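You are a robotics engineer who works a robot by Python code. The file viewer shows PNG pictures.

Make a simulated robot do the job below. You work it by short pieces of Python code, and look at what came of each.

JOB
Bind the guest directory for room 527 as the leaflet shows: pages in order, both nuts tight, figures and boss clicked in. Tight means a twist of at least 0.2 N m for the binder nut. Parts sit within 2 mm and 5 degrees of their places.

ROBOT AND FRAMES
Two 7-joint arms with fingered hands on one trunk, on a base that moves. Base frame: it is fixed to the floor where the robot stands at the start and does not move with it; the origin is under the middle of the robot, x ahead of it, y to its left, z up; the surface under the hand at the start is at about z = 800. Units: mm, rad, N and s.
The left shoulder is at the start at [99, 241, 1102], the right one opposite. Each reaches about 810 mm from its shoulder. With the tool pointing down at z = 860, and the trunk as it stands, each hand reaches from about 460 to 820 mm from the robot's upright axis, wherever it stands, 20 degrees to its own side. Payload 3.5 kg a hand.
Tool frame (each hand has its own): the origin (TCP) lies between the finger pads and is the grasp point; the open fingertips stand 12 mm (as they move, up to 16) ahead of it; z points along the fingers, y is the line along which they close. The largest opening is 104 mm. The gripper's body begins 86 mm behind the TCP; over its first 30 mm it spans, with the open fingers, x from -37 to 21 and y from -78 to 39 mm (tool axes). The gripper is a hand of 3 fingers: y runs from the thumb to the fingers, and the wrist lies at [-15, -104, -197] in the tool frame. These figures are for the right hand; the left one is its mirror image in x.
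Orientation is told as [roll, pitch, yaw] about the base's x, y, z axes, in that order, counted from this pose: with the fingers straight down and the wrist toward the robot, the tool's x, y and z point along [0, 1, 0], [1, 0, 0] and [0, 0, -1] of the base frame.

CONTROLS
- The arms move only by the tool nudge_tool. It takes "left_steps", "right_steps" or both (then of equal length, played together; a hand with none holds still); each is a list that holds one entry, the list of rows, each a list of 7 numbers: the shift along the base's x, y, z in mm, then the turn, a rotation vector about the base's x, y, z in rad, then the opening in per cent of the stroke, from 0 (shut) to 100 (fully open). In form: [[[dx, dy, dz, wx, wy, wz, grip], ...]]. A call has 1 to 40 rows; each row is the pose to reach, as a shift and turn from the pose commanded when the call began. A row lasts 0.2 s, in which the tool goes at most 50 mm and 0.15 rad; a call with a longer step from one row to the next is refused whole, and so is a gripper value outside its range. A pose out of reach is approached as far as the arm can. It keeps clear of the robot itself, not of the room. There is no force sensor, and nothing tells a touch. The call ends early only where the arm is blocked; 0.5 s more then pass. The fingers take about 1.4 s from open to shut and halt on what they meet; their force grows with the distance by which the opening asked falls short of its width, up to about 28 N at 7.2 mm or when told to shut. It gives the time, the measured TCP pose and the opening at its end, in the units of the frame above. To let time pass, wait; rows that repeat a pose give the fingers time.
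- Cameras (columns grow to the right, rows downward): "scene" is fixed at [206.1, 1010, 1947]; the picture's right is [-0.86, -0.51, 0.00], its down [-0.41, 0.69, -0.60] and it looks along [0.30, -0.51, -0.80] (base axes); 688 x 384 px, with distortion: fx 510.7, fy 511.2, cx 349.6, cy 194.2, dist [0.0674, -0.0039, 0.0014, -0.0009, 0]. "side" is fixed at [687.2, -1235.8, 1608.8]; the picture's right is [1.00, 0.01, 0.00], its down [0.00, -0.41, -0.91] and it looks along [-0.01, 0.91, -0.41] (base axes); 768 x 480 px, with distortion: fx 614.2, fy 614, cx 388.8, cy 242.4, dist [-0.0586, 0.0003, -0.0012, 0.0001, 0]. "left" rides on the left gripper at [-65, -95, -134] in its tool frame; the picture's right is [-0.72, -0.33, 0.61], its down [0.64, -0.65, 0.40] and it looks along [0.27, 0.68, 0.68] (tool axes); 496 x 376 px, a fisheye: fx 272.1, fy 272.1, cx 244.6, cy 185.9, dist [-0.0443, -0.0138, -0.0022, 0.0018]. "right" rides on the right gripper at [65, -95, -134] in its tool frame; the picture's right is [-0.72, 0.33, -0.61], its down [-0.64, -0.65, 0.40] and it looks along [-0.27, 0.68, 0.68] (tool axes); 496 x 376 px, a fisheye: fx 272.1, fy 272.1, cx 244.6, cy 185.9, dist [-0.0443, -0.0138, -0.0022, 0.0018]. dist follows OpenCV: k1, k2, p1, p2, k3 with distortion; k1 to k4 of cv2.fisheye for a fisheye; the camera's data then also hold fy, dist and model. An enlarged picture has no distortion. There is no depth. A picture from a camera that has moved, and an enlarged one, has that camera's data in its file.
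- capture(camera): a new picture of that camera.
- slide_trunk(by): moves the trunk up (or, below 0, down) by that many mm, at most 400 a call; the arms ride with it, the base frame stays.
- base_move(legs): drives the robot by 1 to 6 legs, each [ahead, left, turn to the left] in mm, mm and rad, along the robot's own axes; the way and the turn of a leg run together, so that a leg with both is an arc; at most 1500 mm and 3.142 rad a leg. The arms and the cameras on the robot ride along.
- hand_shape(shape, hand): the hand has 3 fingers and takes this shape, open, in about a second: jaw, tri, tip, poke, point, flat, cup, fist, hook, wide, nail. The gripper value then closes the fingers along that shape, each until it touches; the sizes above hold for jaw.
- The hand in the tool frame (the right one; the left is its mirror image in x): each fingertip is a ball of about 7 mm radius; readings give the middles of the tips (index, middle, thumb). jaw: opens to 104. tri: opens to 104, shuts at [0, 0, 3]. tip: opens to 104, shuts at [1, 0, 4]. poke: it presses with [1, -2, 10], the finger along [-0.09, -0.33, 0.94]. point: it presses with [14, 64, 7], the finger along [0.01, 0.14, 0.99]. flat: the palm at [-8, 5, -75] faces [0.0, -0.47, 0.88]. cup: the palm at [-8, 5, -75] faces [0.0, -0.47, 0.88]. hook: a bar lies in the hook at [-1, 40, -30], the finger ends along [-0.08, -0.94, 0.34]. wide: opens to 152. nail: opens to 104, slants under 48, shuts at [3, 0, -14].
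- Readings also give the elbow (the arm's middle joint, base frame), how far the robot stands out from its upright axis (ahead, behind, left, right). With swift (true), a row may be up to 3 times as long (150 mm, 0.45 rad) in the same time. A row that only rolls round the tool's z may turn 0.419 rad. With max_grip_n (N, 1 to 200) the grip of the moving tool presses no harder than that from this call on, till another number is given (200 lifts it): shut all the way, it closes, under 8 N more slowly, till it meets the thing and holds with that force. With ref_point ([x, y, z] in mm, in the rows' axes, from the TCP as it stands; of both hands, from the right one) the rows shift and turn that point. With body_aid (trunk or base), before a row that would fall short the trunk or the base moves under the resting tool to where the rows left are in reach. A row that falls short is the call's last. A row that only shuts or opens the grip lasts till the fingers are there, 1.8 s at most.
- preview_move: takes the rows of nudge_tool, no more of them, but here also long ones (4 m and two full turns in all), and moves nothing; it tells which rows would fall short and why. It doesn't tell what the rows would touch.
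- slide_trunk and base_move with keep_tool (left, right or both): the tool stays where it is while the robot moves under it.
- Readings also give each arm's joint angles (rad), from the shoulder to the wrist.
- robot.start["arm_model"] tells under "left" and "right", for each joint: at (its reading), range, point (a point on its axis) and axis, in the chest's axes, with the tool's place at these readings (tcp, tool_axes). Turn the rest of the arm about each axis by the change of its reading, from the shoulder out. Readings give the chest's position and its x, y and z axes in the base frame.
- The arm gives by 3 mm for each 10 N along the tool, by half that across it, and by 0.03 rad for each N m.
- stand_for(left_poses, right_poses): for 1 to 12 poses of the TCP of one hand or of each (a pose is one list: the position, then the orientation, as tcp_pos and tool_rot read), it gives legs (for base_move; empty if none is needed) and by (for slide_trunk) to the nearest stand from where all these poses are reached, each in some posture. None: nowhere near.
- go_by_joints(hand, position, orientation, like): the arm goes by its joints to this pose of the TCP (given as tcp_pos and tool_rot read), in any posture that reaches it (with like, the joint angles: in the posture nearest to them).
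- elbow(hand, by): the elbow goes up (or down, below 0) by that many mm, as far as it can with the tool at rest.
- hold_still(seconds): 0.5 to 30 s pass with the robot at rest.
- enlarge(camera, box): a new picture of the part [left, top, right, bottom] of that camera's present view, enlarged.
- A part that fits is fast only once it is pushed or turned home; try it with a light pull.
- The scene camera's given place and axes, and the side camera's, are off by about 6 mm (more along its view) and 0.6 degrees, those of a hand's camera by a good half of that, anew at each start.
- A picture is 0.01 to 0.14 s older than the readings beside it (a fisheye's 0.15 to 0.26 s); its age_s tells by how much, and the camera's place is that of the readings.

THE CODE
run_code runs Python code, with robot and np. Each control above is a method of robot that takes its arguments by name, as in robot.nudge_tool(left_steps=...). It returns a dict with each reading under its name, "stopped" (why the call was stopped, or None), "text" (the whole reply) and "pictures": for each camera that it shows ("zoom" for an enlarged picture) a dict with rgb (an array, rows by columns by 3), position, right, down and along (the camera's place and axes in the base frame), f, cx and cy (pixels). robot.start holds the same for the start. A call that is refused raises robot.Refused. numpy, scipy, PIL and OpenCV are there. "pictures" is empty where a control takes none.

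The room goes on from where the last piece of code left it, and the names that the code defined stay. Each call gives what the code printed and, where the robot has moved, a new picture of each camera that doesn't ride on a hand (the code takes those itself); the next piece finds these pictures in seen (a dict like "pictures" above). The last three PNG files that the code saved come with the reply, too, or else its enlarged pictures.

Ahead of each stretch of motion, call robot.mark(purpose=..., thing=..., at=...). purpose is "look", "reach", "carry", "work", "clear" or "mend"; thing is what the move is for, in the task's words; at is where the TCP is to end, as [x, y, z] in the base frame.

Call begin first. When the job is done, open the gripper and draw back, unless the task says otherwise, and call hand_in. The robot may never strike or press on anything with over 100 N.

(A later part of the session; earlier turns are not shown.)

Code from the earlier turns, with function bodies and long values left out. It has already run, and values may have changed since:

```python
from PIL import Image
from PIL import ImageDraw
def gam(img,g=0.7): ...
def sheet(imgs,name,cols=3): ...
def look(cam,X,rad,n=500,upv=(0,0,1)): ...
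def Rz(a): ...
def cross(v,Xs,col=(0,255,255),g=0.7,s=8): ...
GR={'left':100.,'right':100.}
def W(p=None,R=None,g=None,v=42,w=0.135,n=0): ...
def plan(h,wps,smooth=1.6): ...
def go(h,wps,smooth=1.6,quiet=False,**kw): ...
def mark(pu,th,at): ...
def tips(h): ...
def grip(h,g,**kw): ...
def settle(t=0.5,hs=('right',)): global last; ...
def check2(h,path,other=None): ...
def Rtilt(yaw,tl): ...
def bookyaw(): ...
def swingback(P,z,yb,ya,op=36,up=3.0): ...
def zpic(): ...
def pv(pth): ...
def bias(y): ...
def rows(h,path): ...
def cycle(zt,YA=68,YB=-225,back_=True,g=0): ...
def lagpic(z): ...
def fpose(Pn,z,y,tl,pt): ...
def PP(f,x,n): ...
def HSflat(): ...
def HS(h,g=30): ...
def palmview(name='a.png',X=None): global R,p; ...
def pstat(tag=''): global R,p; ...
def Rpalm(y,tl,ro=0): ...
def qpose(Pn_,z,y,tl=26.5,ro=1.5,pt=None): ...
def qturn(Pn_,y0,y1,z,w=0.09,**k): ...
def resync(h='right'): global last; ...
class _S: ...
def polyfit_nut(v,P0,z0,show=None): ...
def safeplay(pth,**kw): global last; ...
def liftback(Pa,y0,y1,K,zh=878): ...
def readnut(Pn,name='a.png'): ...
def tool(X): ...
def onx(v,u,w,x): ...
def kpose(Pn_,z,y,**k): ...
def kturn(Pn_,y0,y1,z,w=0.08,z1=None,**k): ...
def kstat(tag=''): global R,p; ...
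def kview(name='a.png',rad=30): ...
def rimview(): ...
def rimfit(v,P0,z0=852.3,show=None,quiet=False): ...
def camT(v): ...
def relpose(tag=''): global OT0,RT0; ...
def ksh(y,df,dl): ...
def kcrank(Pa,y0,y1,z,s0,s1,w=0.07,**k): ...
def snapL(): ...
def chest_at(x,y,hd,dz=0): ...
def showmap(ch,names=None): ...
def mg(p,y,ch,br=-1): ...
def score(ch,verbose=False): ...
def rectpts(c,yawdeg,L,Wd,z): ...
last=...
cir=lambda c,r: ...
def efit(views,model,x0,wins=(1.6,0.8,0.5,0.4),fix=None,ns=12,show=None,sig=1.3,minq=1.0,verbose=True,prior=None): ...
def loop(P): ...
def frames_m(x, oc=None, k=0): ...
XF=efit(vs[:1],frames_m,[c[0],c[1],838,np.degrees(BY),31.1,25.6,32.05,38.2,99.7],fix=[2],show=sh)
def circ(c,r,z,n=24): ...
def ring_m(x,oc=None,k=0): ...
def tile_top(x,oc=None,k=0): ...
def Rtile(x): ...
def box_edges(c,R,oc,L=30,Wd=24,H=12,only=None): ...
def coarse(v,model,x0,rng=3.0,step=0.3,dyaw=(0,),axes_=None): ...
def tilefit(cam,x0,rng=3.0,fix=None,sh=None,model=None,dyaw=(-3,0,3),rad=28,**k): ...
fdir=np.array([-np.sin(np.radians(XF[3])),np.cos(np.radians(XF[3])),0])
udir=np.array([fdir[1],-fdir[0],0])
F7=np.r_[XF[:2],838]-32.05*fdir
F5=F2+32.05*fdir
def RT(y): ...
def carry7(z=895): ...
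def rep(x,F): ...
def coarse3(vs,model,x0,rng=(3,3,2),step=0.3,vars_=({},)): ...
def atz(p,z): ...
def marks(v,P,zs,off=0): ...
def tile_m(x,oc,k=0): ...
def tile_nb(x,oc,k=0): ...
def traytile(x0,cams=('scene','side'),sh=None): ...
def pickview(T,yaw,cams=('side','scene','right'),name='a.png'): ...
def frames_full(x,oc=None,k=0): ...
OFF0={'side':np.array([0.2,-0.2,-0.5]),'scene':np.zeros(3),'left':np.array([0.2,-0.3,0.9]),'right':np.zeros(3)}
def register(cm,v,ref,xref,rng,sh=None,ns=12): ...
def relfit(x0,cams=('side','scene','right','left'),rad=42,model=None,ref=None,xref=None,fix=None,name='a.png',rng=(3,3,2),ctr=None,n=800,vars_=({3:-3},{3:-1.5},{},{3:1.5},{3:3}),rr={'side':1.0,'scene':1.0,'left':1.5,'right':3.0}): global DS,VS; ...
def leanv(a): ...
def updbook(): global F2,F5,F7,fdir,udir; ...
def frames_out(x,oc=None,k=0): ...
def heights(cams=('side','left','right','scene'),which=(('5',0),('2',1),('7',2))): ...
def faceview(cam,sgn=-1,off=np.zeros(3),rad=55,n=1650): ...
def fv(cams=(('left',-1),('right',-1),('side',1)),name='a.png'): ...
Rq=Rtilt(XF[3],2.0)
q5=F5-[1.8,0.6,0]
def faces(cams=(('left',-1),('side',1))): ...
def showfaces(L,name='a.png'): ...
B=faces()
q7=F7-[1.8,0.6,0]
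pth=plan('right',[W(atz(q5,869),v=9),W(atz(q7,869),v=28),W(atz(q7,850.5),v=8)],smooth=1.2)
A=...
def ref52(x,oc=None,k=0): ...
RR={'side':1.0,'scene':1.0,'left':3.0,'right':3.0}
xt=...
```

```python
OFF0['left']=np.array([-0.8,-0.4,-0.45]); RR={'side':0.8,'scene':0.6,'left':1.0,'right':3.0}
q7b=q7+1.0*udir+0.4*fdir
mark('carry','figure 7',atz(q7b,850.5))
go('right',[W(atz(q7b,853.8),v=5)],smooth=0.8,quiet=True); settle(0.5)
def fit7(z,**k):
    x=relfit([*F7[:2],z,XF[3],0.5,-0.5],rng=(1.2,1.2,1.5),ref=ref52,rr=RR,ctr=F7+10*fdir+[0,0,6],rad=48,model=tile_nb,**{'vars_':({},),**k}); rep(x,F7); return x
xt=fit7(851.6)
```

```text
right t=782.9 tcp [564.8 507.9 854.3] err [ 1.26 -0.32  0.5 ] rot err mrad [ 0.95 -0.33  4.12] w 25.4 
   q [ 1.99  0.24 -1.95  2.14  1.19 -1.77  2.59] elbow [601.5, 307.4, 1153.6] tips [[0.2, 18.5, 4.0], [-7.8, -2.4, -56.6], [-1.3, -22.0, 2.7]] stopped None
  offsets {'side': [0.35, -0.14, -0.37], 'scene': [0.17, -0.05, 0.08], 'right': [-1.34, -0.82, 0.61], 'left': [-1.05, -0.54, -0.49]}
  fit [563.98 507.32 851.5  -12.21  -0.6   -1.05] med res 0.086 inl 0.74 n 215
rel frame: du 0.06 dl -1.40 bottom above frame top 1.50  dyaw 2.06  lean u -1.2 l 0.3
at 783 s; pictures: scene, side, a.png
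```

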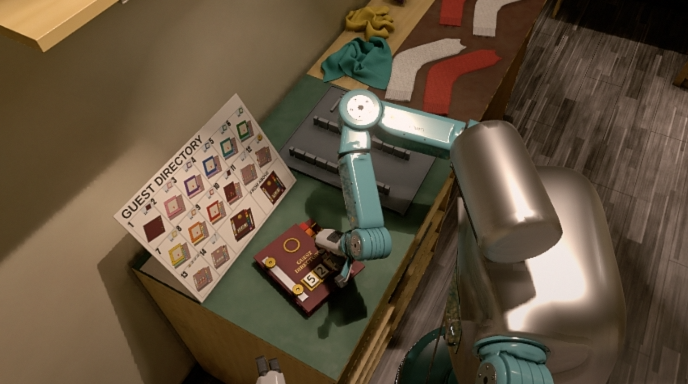

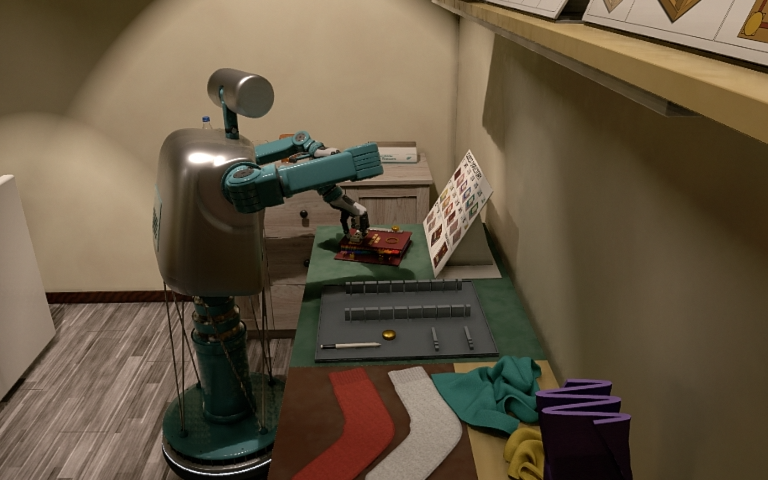

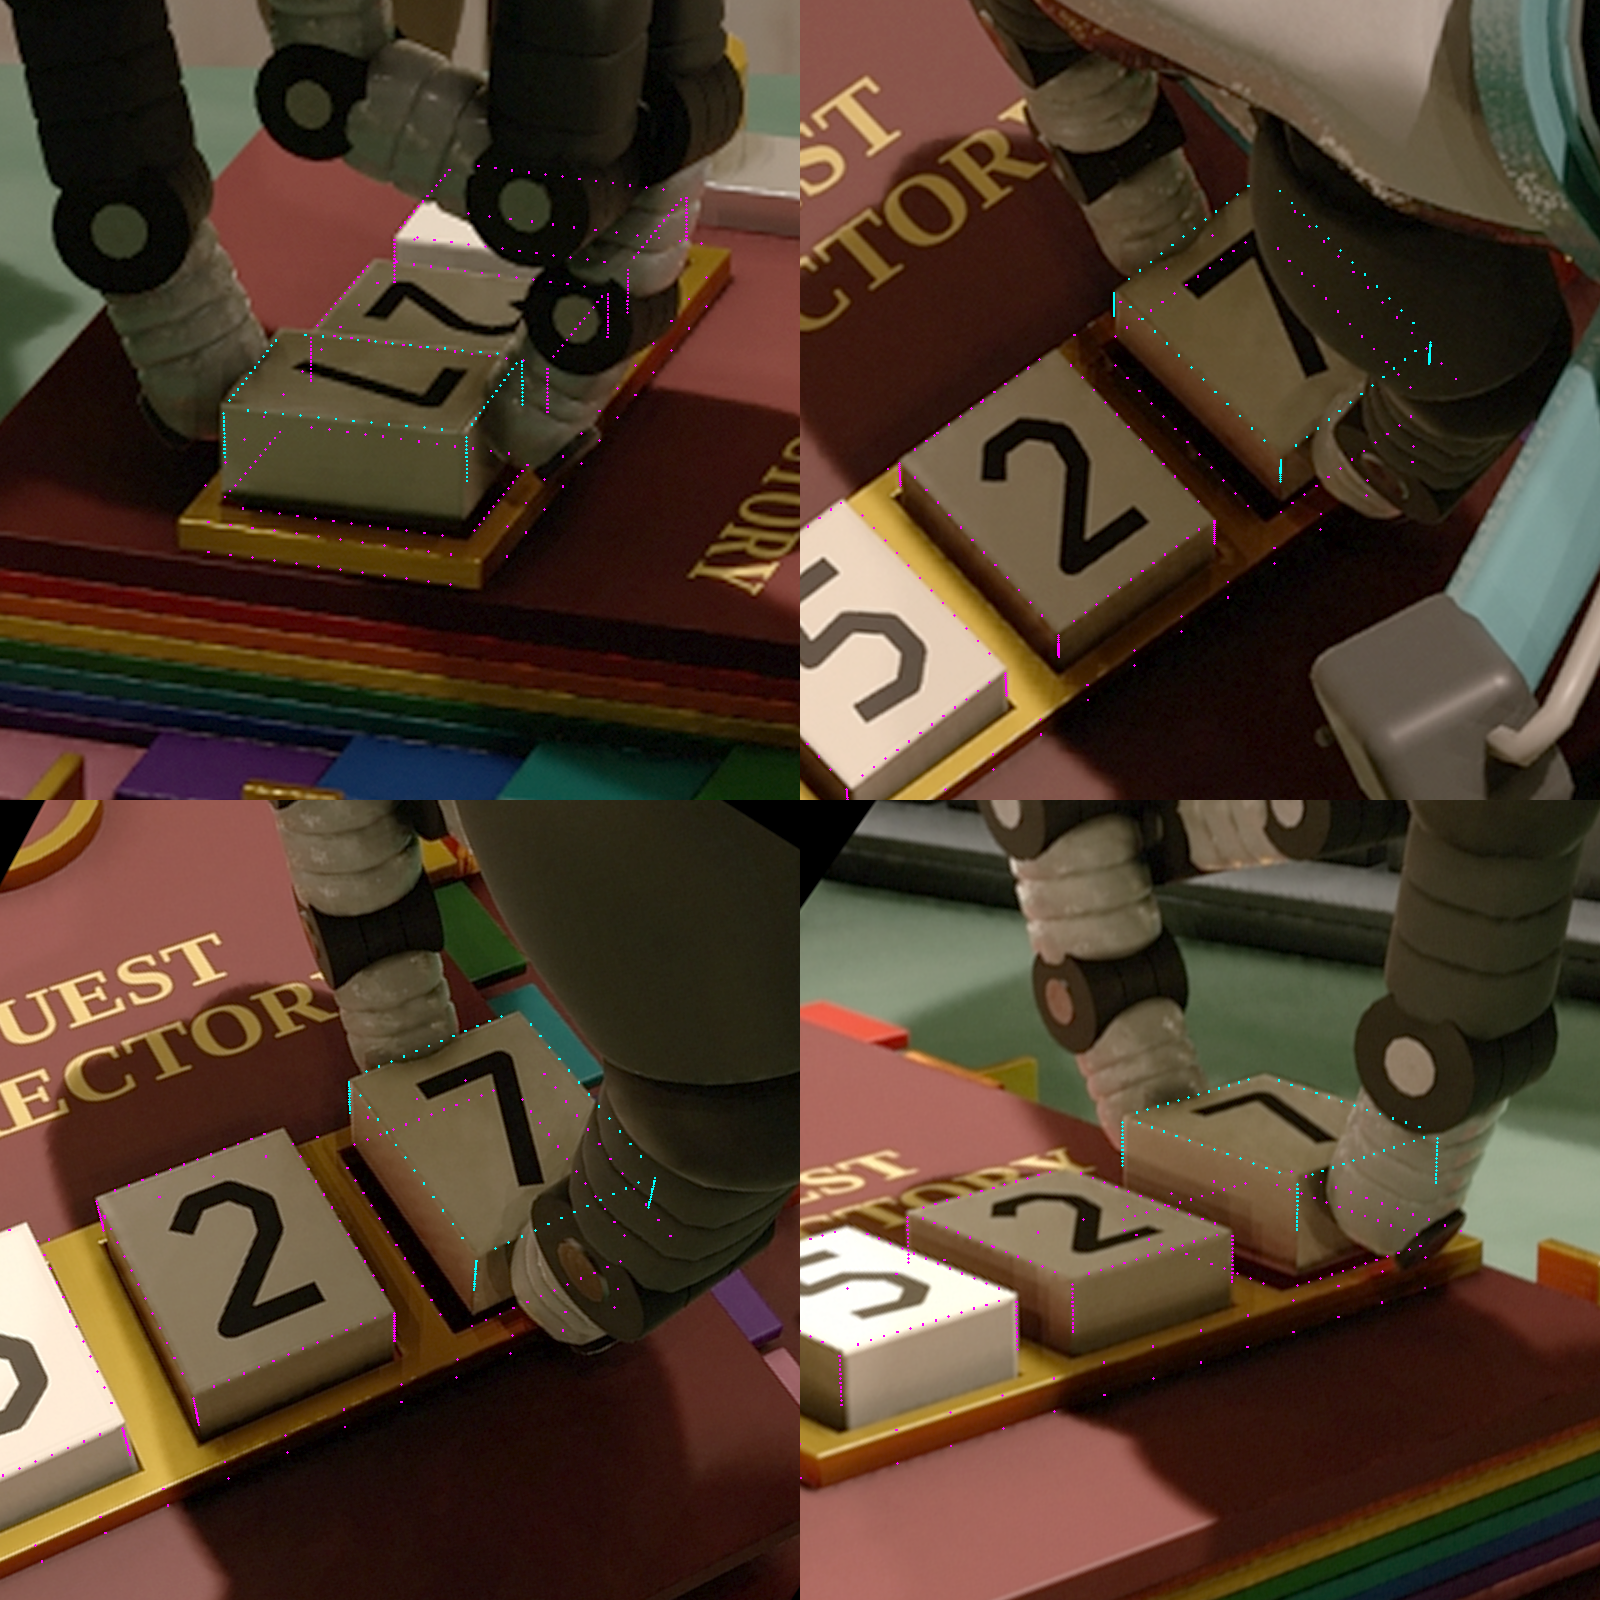

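```python
q7c=q7b+1.3*fdir-0.15*udir; Rq2=Rz(np.radians(-1.5))@Rq
ok=safeplay([(atz(q7c,z),Rq2,0) for z in (853.6,852.2,850.5)]); settle(0.5)
xt=fit7(848.8,vars_=[leanv(a) for a in (-5,-2.5,0,2.5,5)])
```

```text
right t=784.6 tcp [564.8 509.2 850.7] err [ 1.09 -0.32  0.2 ] rot err mrad [ 0.94 -0.36  6.3 ] w 24.6 
   q [ 1.98  0.23 -1.95  2.12  1.2  -1.77  2.6 ] elbow [601.9, 310.5, 1146.4] tips [[0.2, 18.5, 4.0], [-7.8, -2.4, -56.6], [-0.1, -22.3, 3.4]] stopped None
  offsets {'side': [0.39, -0.15, -0.4], 'scene': [0.11, -0.02, 0.04], 'right': [-1.48, -2.47, -0.02], 'left': [-0.98, -0.49, -0.49]}
  fit [563.95 509.6  848.75 -15.05  -2.2   -0.23] med res 0.081 inl 0.76 n 229
rel frame: du -0.54 dl 0.81 bottom above frame top -1.25  dyaw -0.78  lean u -0.8 l 2.1
at 785 s; pictures: scene, side, a.png
```

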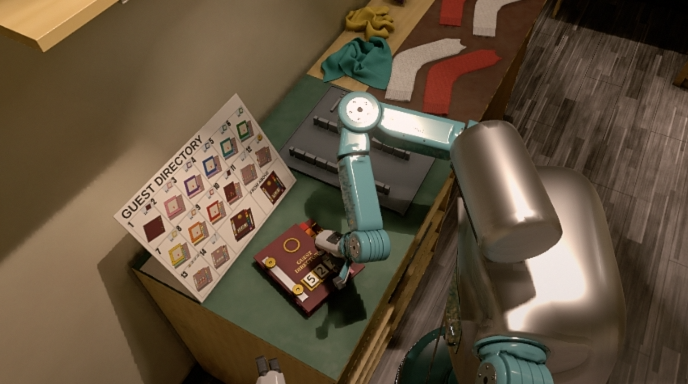

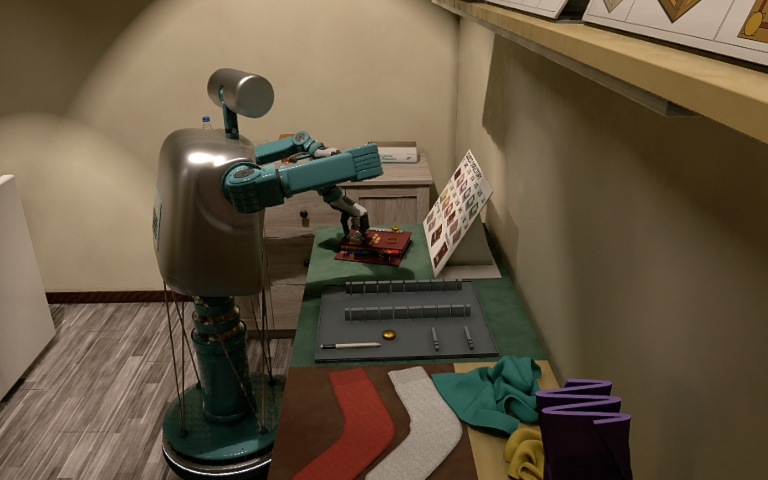

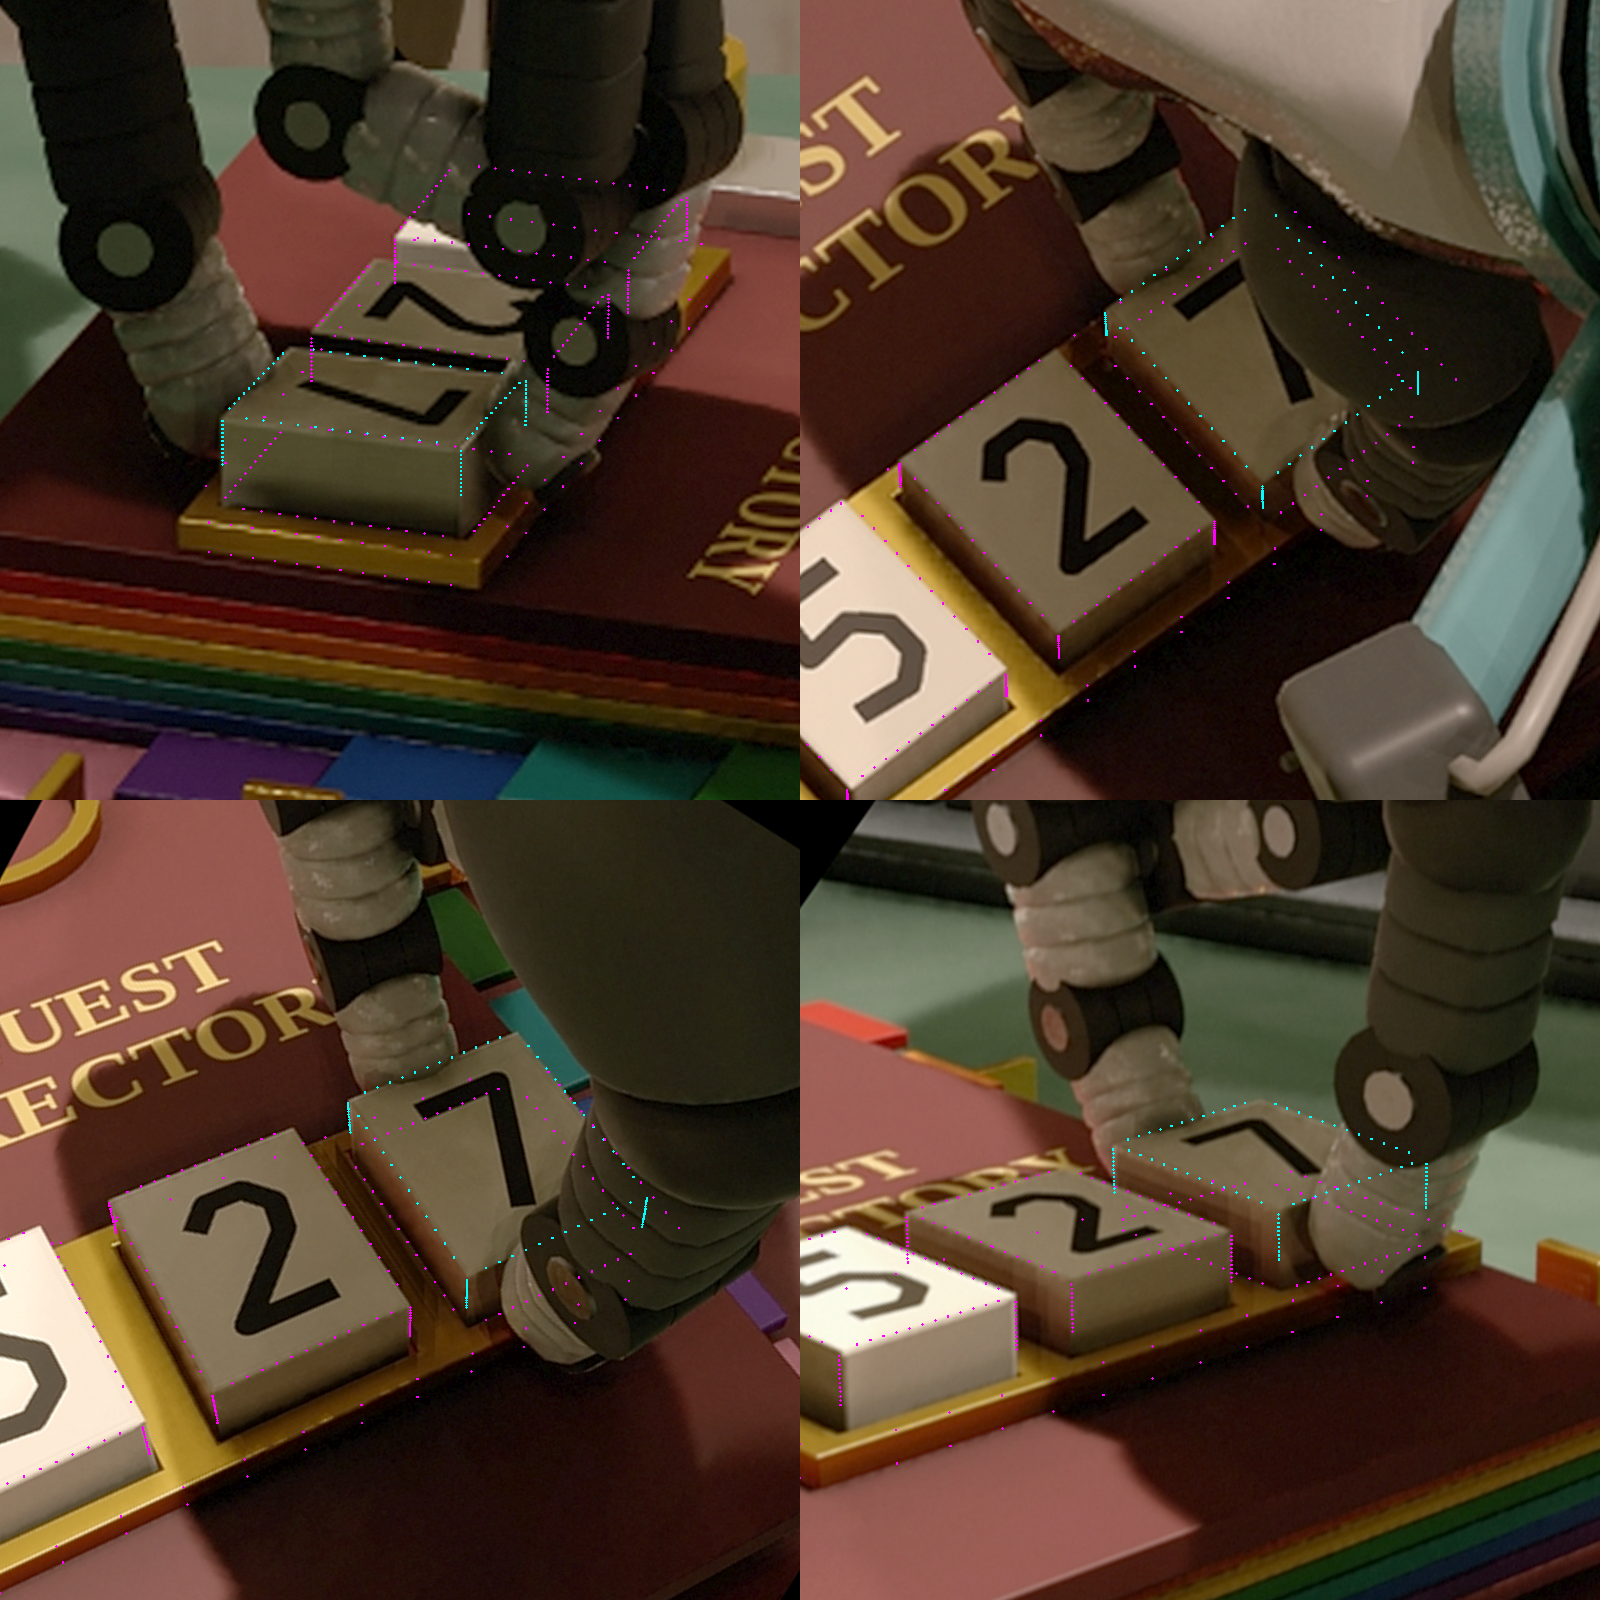

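```python
q7d=q7c-0.6*fdir+0.4*udir; Rq3=Rz(np.radians(0.5))@Rq2
mark('work','figure 7',atz(q7d,845))
ok=safeplay([(atz(q7d,z),Rq3,0) for z in (849.5,847.3,845,845,847,849)],max_grip_n=8); settle(0.5)
xt=fit7(847.4); A=faces(); showfaces([A],'b.png')
```

```text
right t=786.5 tcp [564.3 507.9 849.5] err [ 0.35 -0.94  0.5 ] rot err mrad [ 3.4   1.05 -2.36] w 24.8 
   q [ 1.98  0.23 -1.95  2.12  1.19 -1.77  2.6 ] elbow [603.0, 311.0, 1145.4] tips [[-0.4, 17.6, 4.4], [-7.9, -2.3, -58.2], [-0.1, -22.3, 3.4]] stopped None
  offsets {'side': [0.33, -0.14, -0.37], 'scene': [0.14, 0.01, 0.04], 'right': [-2.31, -2.39, 0.32], 'left': [-1.0, -0.51, -0.48]}
  fit [564.17 508.93 847.25 -15.52  -0.29  -0.12] med res 0.076 inl 0.85 n 243
rel frame: du -0.15 dl 0.22 bottom above frame top -2.75  dyaw -1.25  lean u -0.2 l 0.2
at 787 s; pictures: scene, side, a.png, b.png
```

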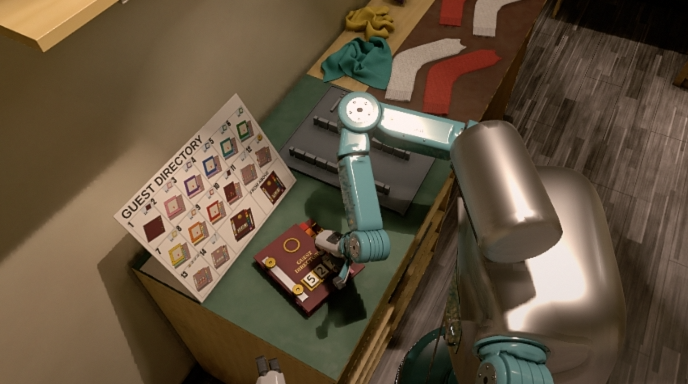

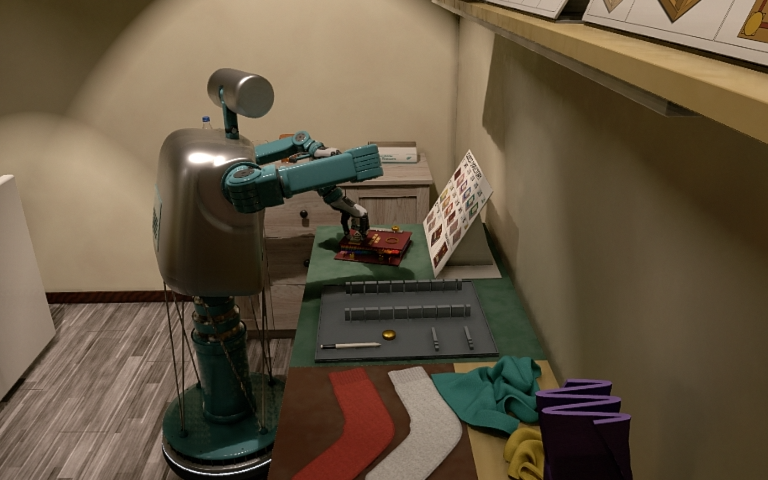

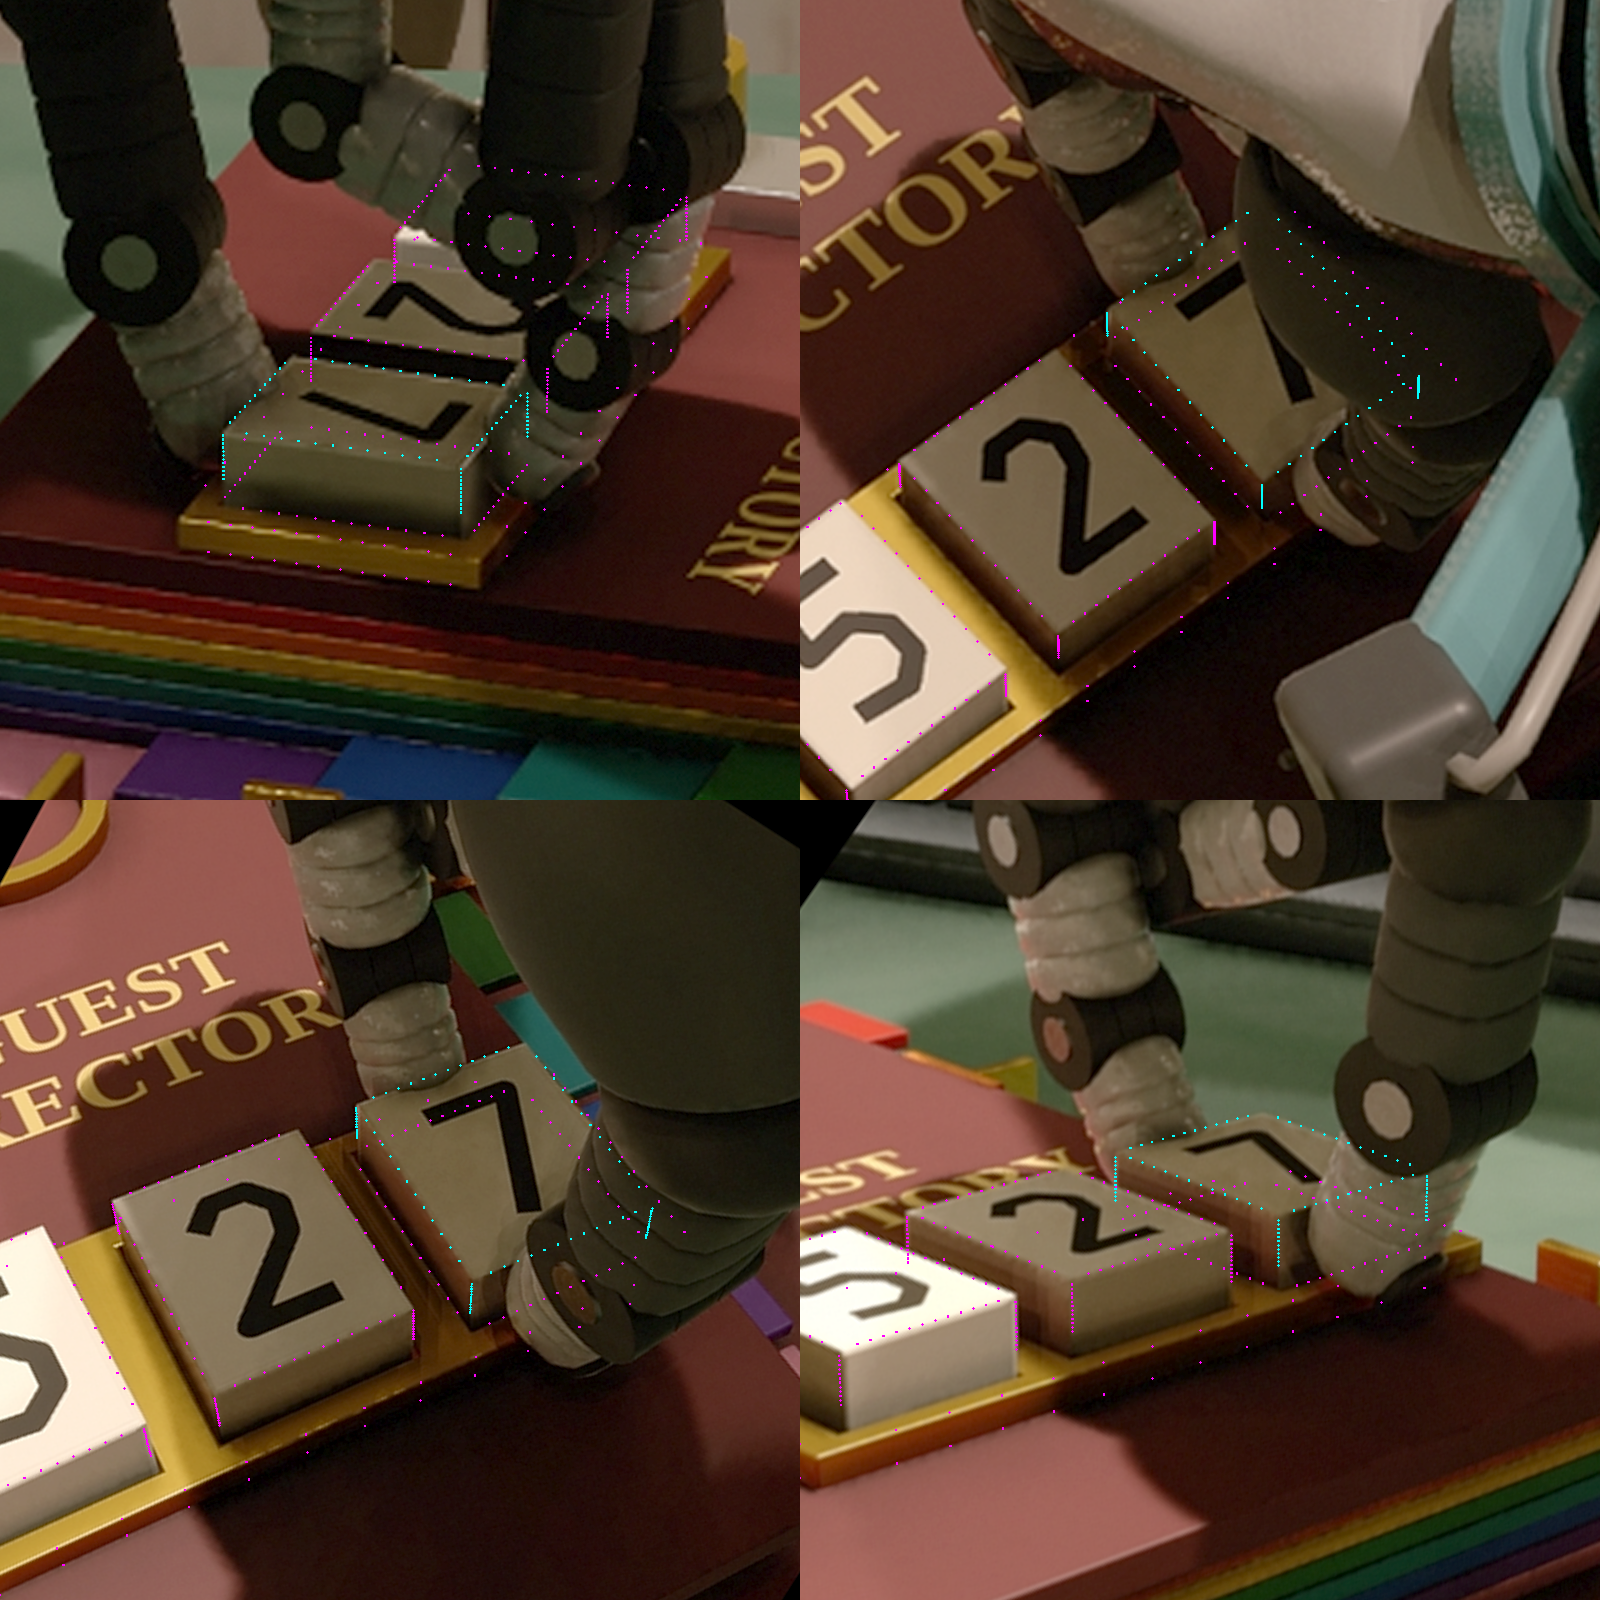

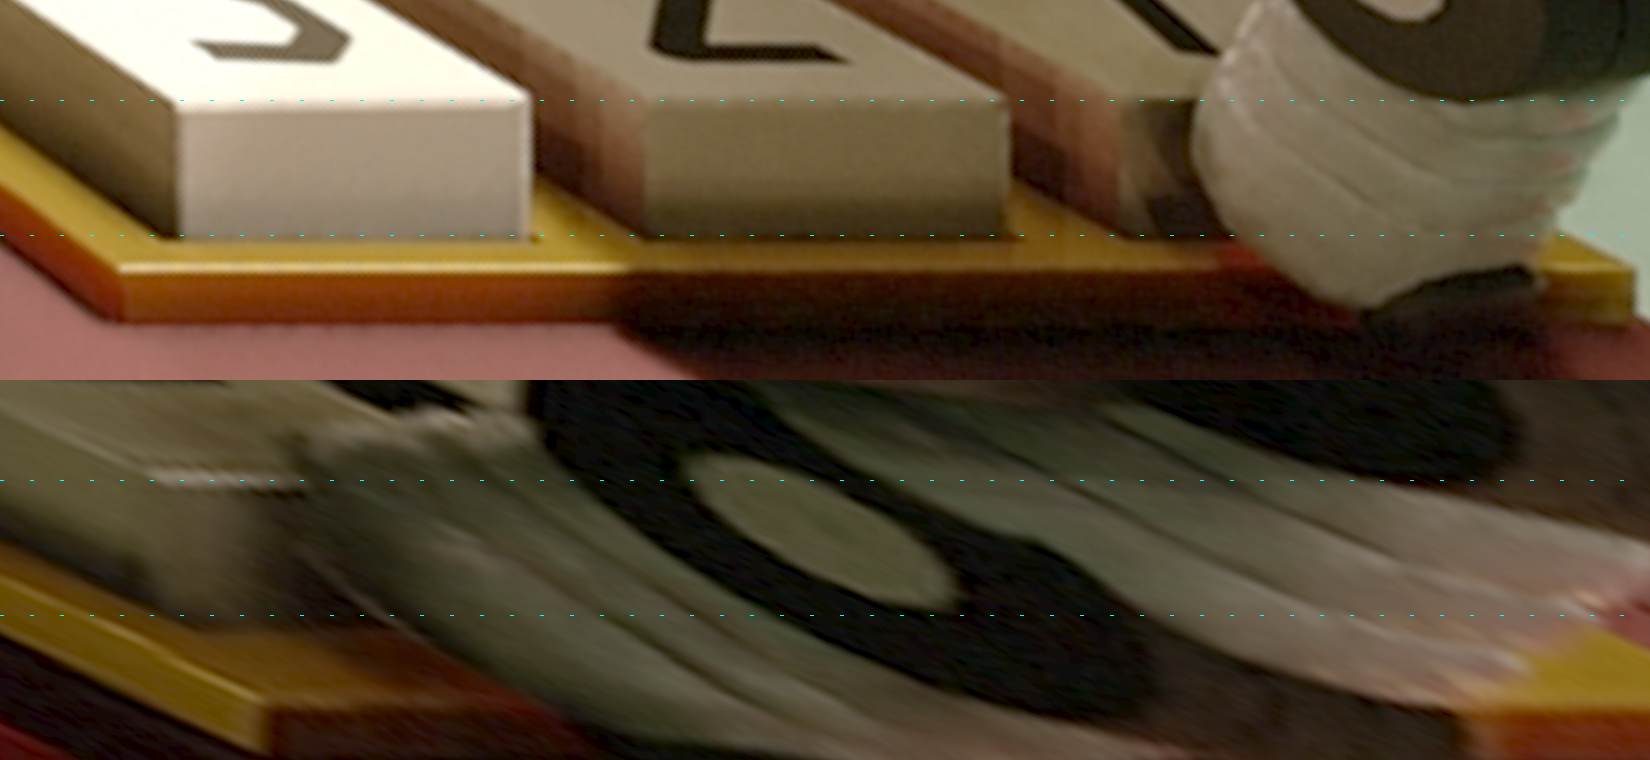

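```python
ok=safeplay([(atz(q7d,851.0),Rq3,0)],max_grip_n=4); settle(0.5); B=faces(); showfaces([A,B])
def boss_m(x,oc,k=0):
    # x: cx,cy,z of rim,r ; rim all round and two upright outlines
    E=loop(circ(x,x[3],x[2])); d=np.array(x[:3])-oc; d[2]=0; d/=np.linalg.norm(d); s=np.array([-d[1],d[0],0])
    for sg in (1,-1):
        a=np.array(x[:3])+sg*x[3]*s; E+=[(a,a-[0,0,3.5]),(a-[0,0,3.5],a-[0,0,7])]
    return E
BS=np.array([672.2,6.1,817.6]); vs=[look(cm,BS-[0,0,3],24,700) for cm in ('side','scene')]; sh=[]
xb=efit(vs,boss_m,[*BS,15.75],ns=3,show=sh,wins=(1.0,0.6,0.4)); sheet(sh,'b.png',2)
```

```text
right t=787.7 tcp [565.  509.1 848.7] err [ 1.05  0.26 -2.3 ] rot err mrad [-0.02 -0.09 -2.46] w 22.8 
   q [ 1.98  0.23 -1.95  2.12  1.19 -1.77  2.6 ] elbow [606.4, 308.5, 1147.9] tips [[-0.3, 18.9, 4.2], [-7.8, -3.3, -55.4], [-0.1, -22.3, 3.4]] stopped None
  fit [671.82   5.75 818.59  15.82] med res 0.059 inl 0.83 n 95
at 788 s; pictures: scene, side, a.png, b.png
```

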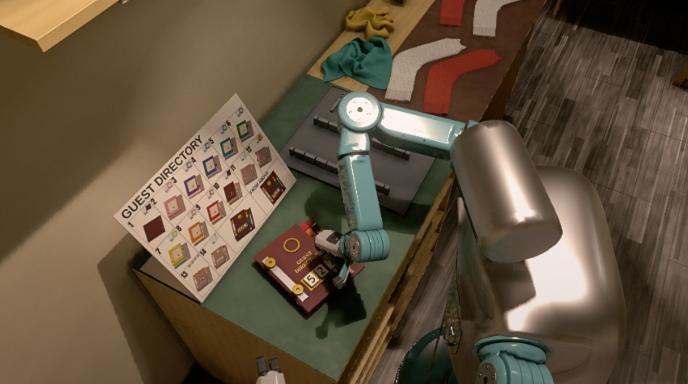

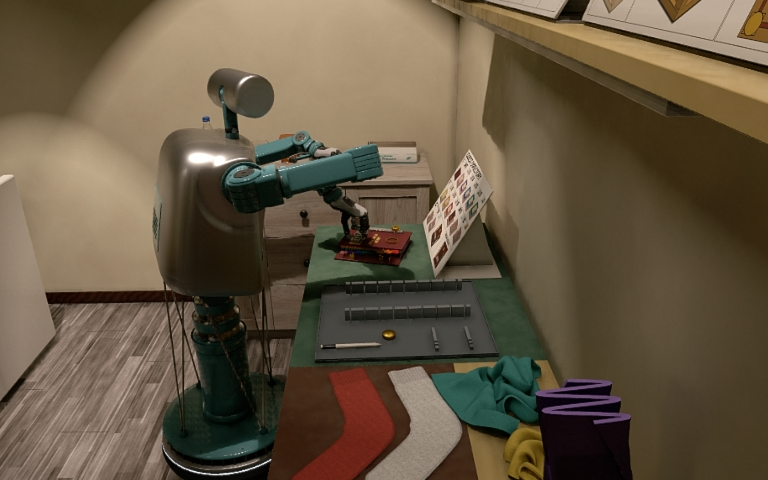

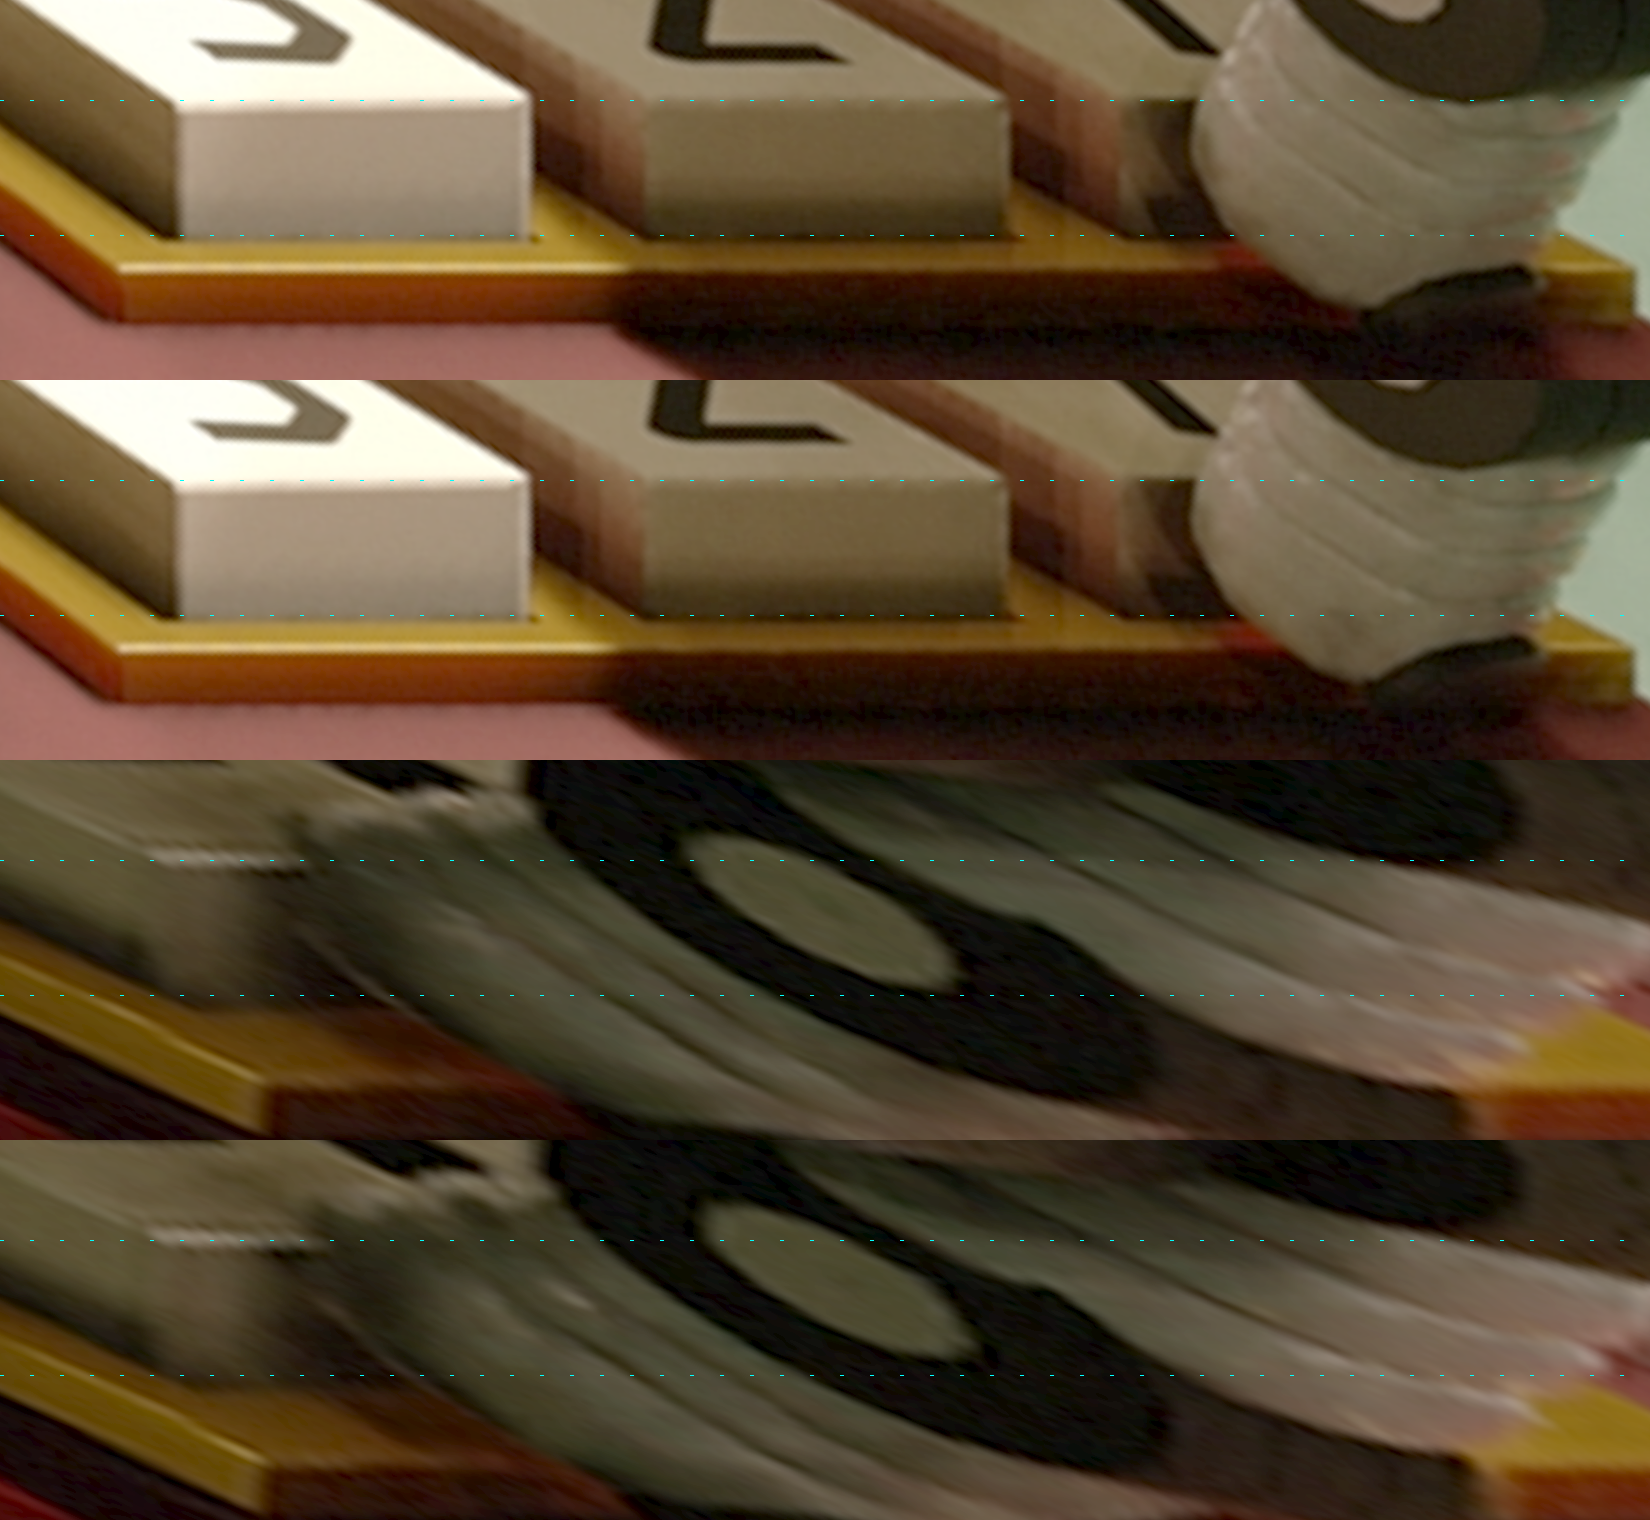

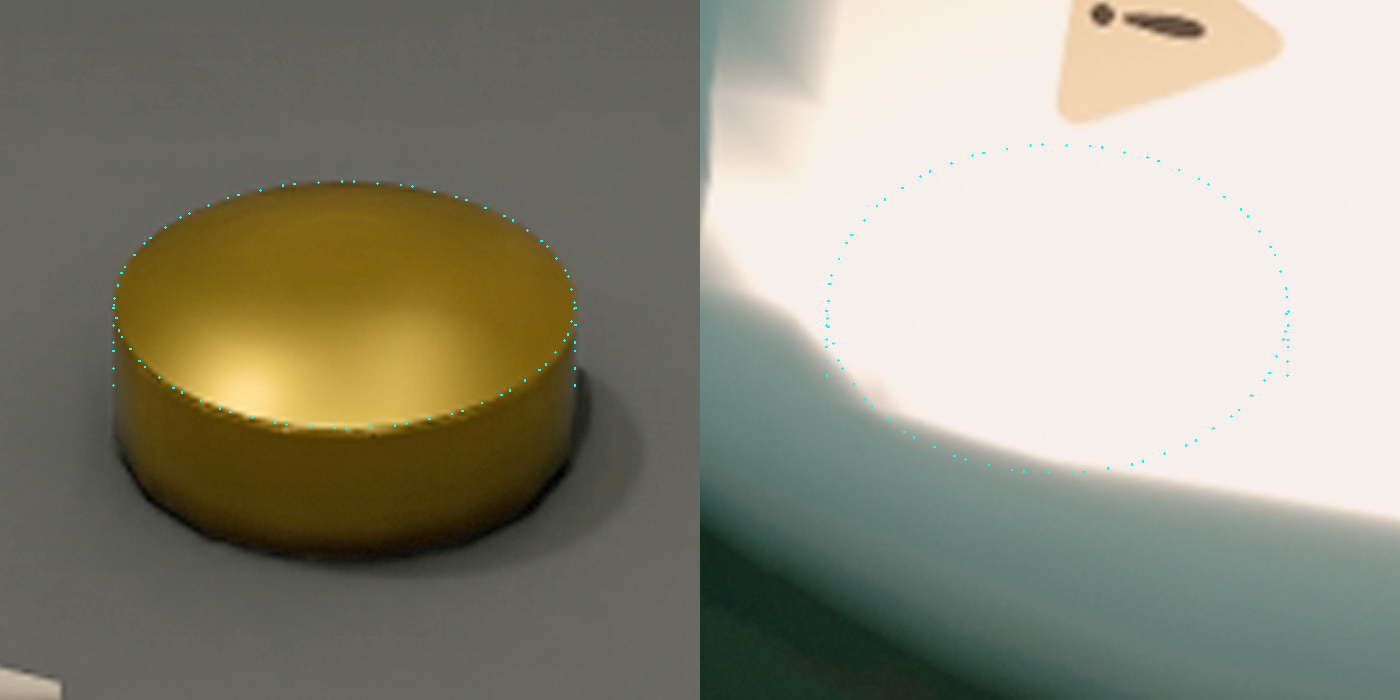

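```python
mark('clear','figure 7',atz(q7d,872))
ok=safeplay([(atz(q7d,849.2),Rq3,0)]); ok=safeplay([(atz(q7d,849.2),Rq3,42)],max_grip_n=5); print(last['right_grip_width'])
BS=np.array([672.0,5.9,818.2]); YB=-25; RB=Rtilt(YB,3); gB=BS-RB@[-2.0,0,0]-[1.8,0,0]
pth=plan('right',[W(atz(q7d,872),v=10),W((640,440,890),Rtilt(-16,6)),W((715,250,888),Rtilt(-22,6)),W(atz(gB,858),RB)]); print(len(pth),pv(pth)); check2('right',pth)
if 'every' in pv(pth) and last['right_grip_width']>37:
    mark('reach','boss',atz(gB,821)); ok=safeplay(pth)
    if ok:
        last=robot.hand_shape(shape='jaw',hand='right'); GR['right']=100
        go('right',[W(atz(gB,836),g=39,n=5)],quiet=True); settle(0.5)
        Tp=tips('right')-[0,0,1.5]; sheet([cross(look(cm,BS+[0,0,6],40,600),np.r_[Tp,circ(BS,15.8,818.2,4)]) for cm in ('side','scene','right')],'a.png',3)
        showfaces([faces()],'b.png')
```

```text
42.3
18 every row is in reach
leaflet   183  186  185  172  152  135  122  110   99   94  108  137  172  208  246  284  304  312
zmin      841  849  858  865  871  875  876  876  875  875  873  870  865  860  856  851  847  846
other     999  999  999  999  999  999  999  999  999  999  999  999  999  999  999  999  999  999
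ikerr       0    0    0    0    0    0    0    0    0    0    0    0    0    0    0    0    0    0
marg       23   24   24   25   27   27   22   18   16   17   17   15   13   14   16   21   27   29
q end [ 1.77  2.11 -1.76  2.22  0.79 -1.07  1.22] elbow [ 313.  -77. 1100.]
right t=797.3 tcp [672.6   8.2 835.3] err [ 1.55  0.49 -0.7 ] rot err mrad [ 0.7  -3.24  2.44] w 40.6 
   q [ 2.16  2.17 -2.03  2.21  0.72 -1.18  1.07] elbow [305.0, -70.2, 1037.7] tips [[6.2, 27.4, 4.0], [-10.8, 27.3, 4.4], [0.2, -27.9, 3.4]] stopped None
at 797 s; pictures: scene, side, a.png, b.png
```

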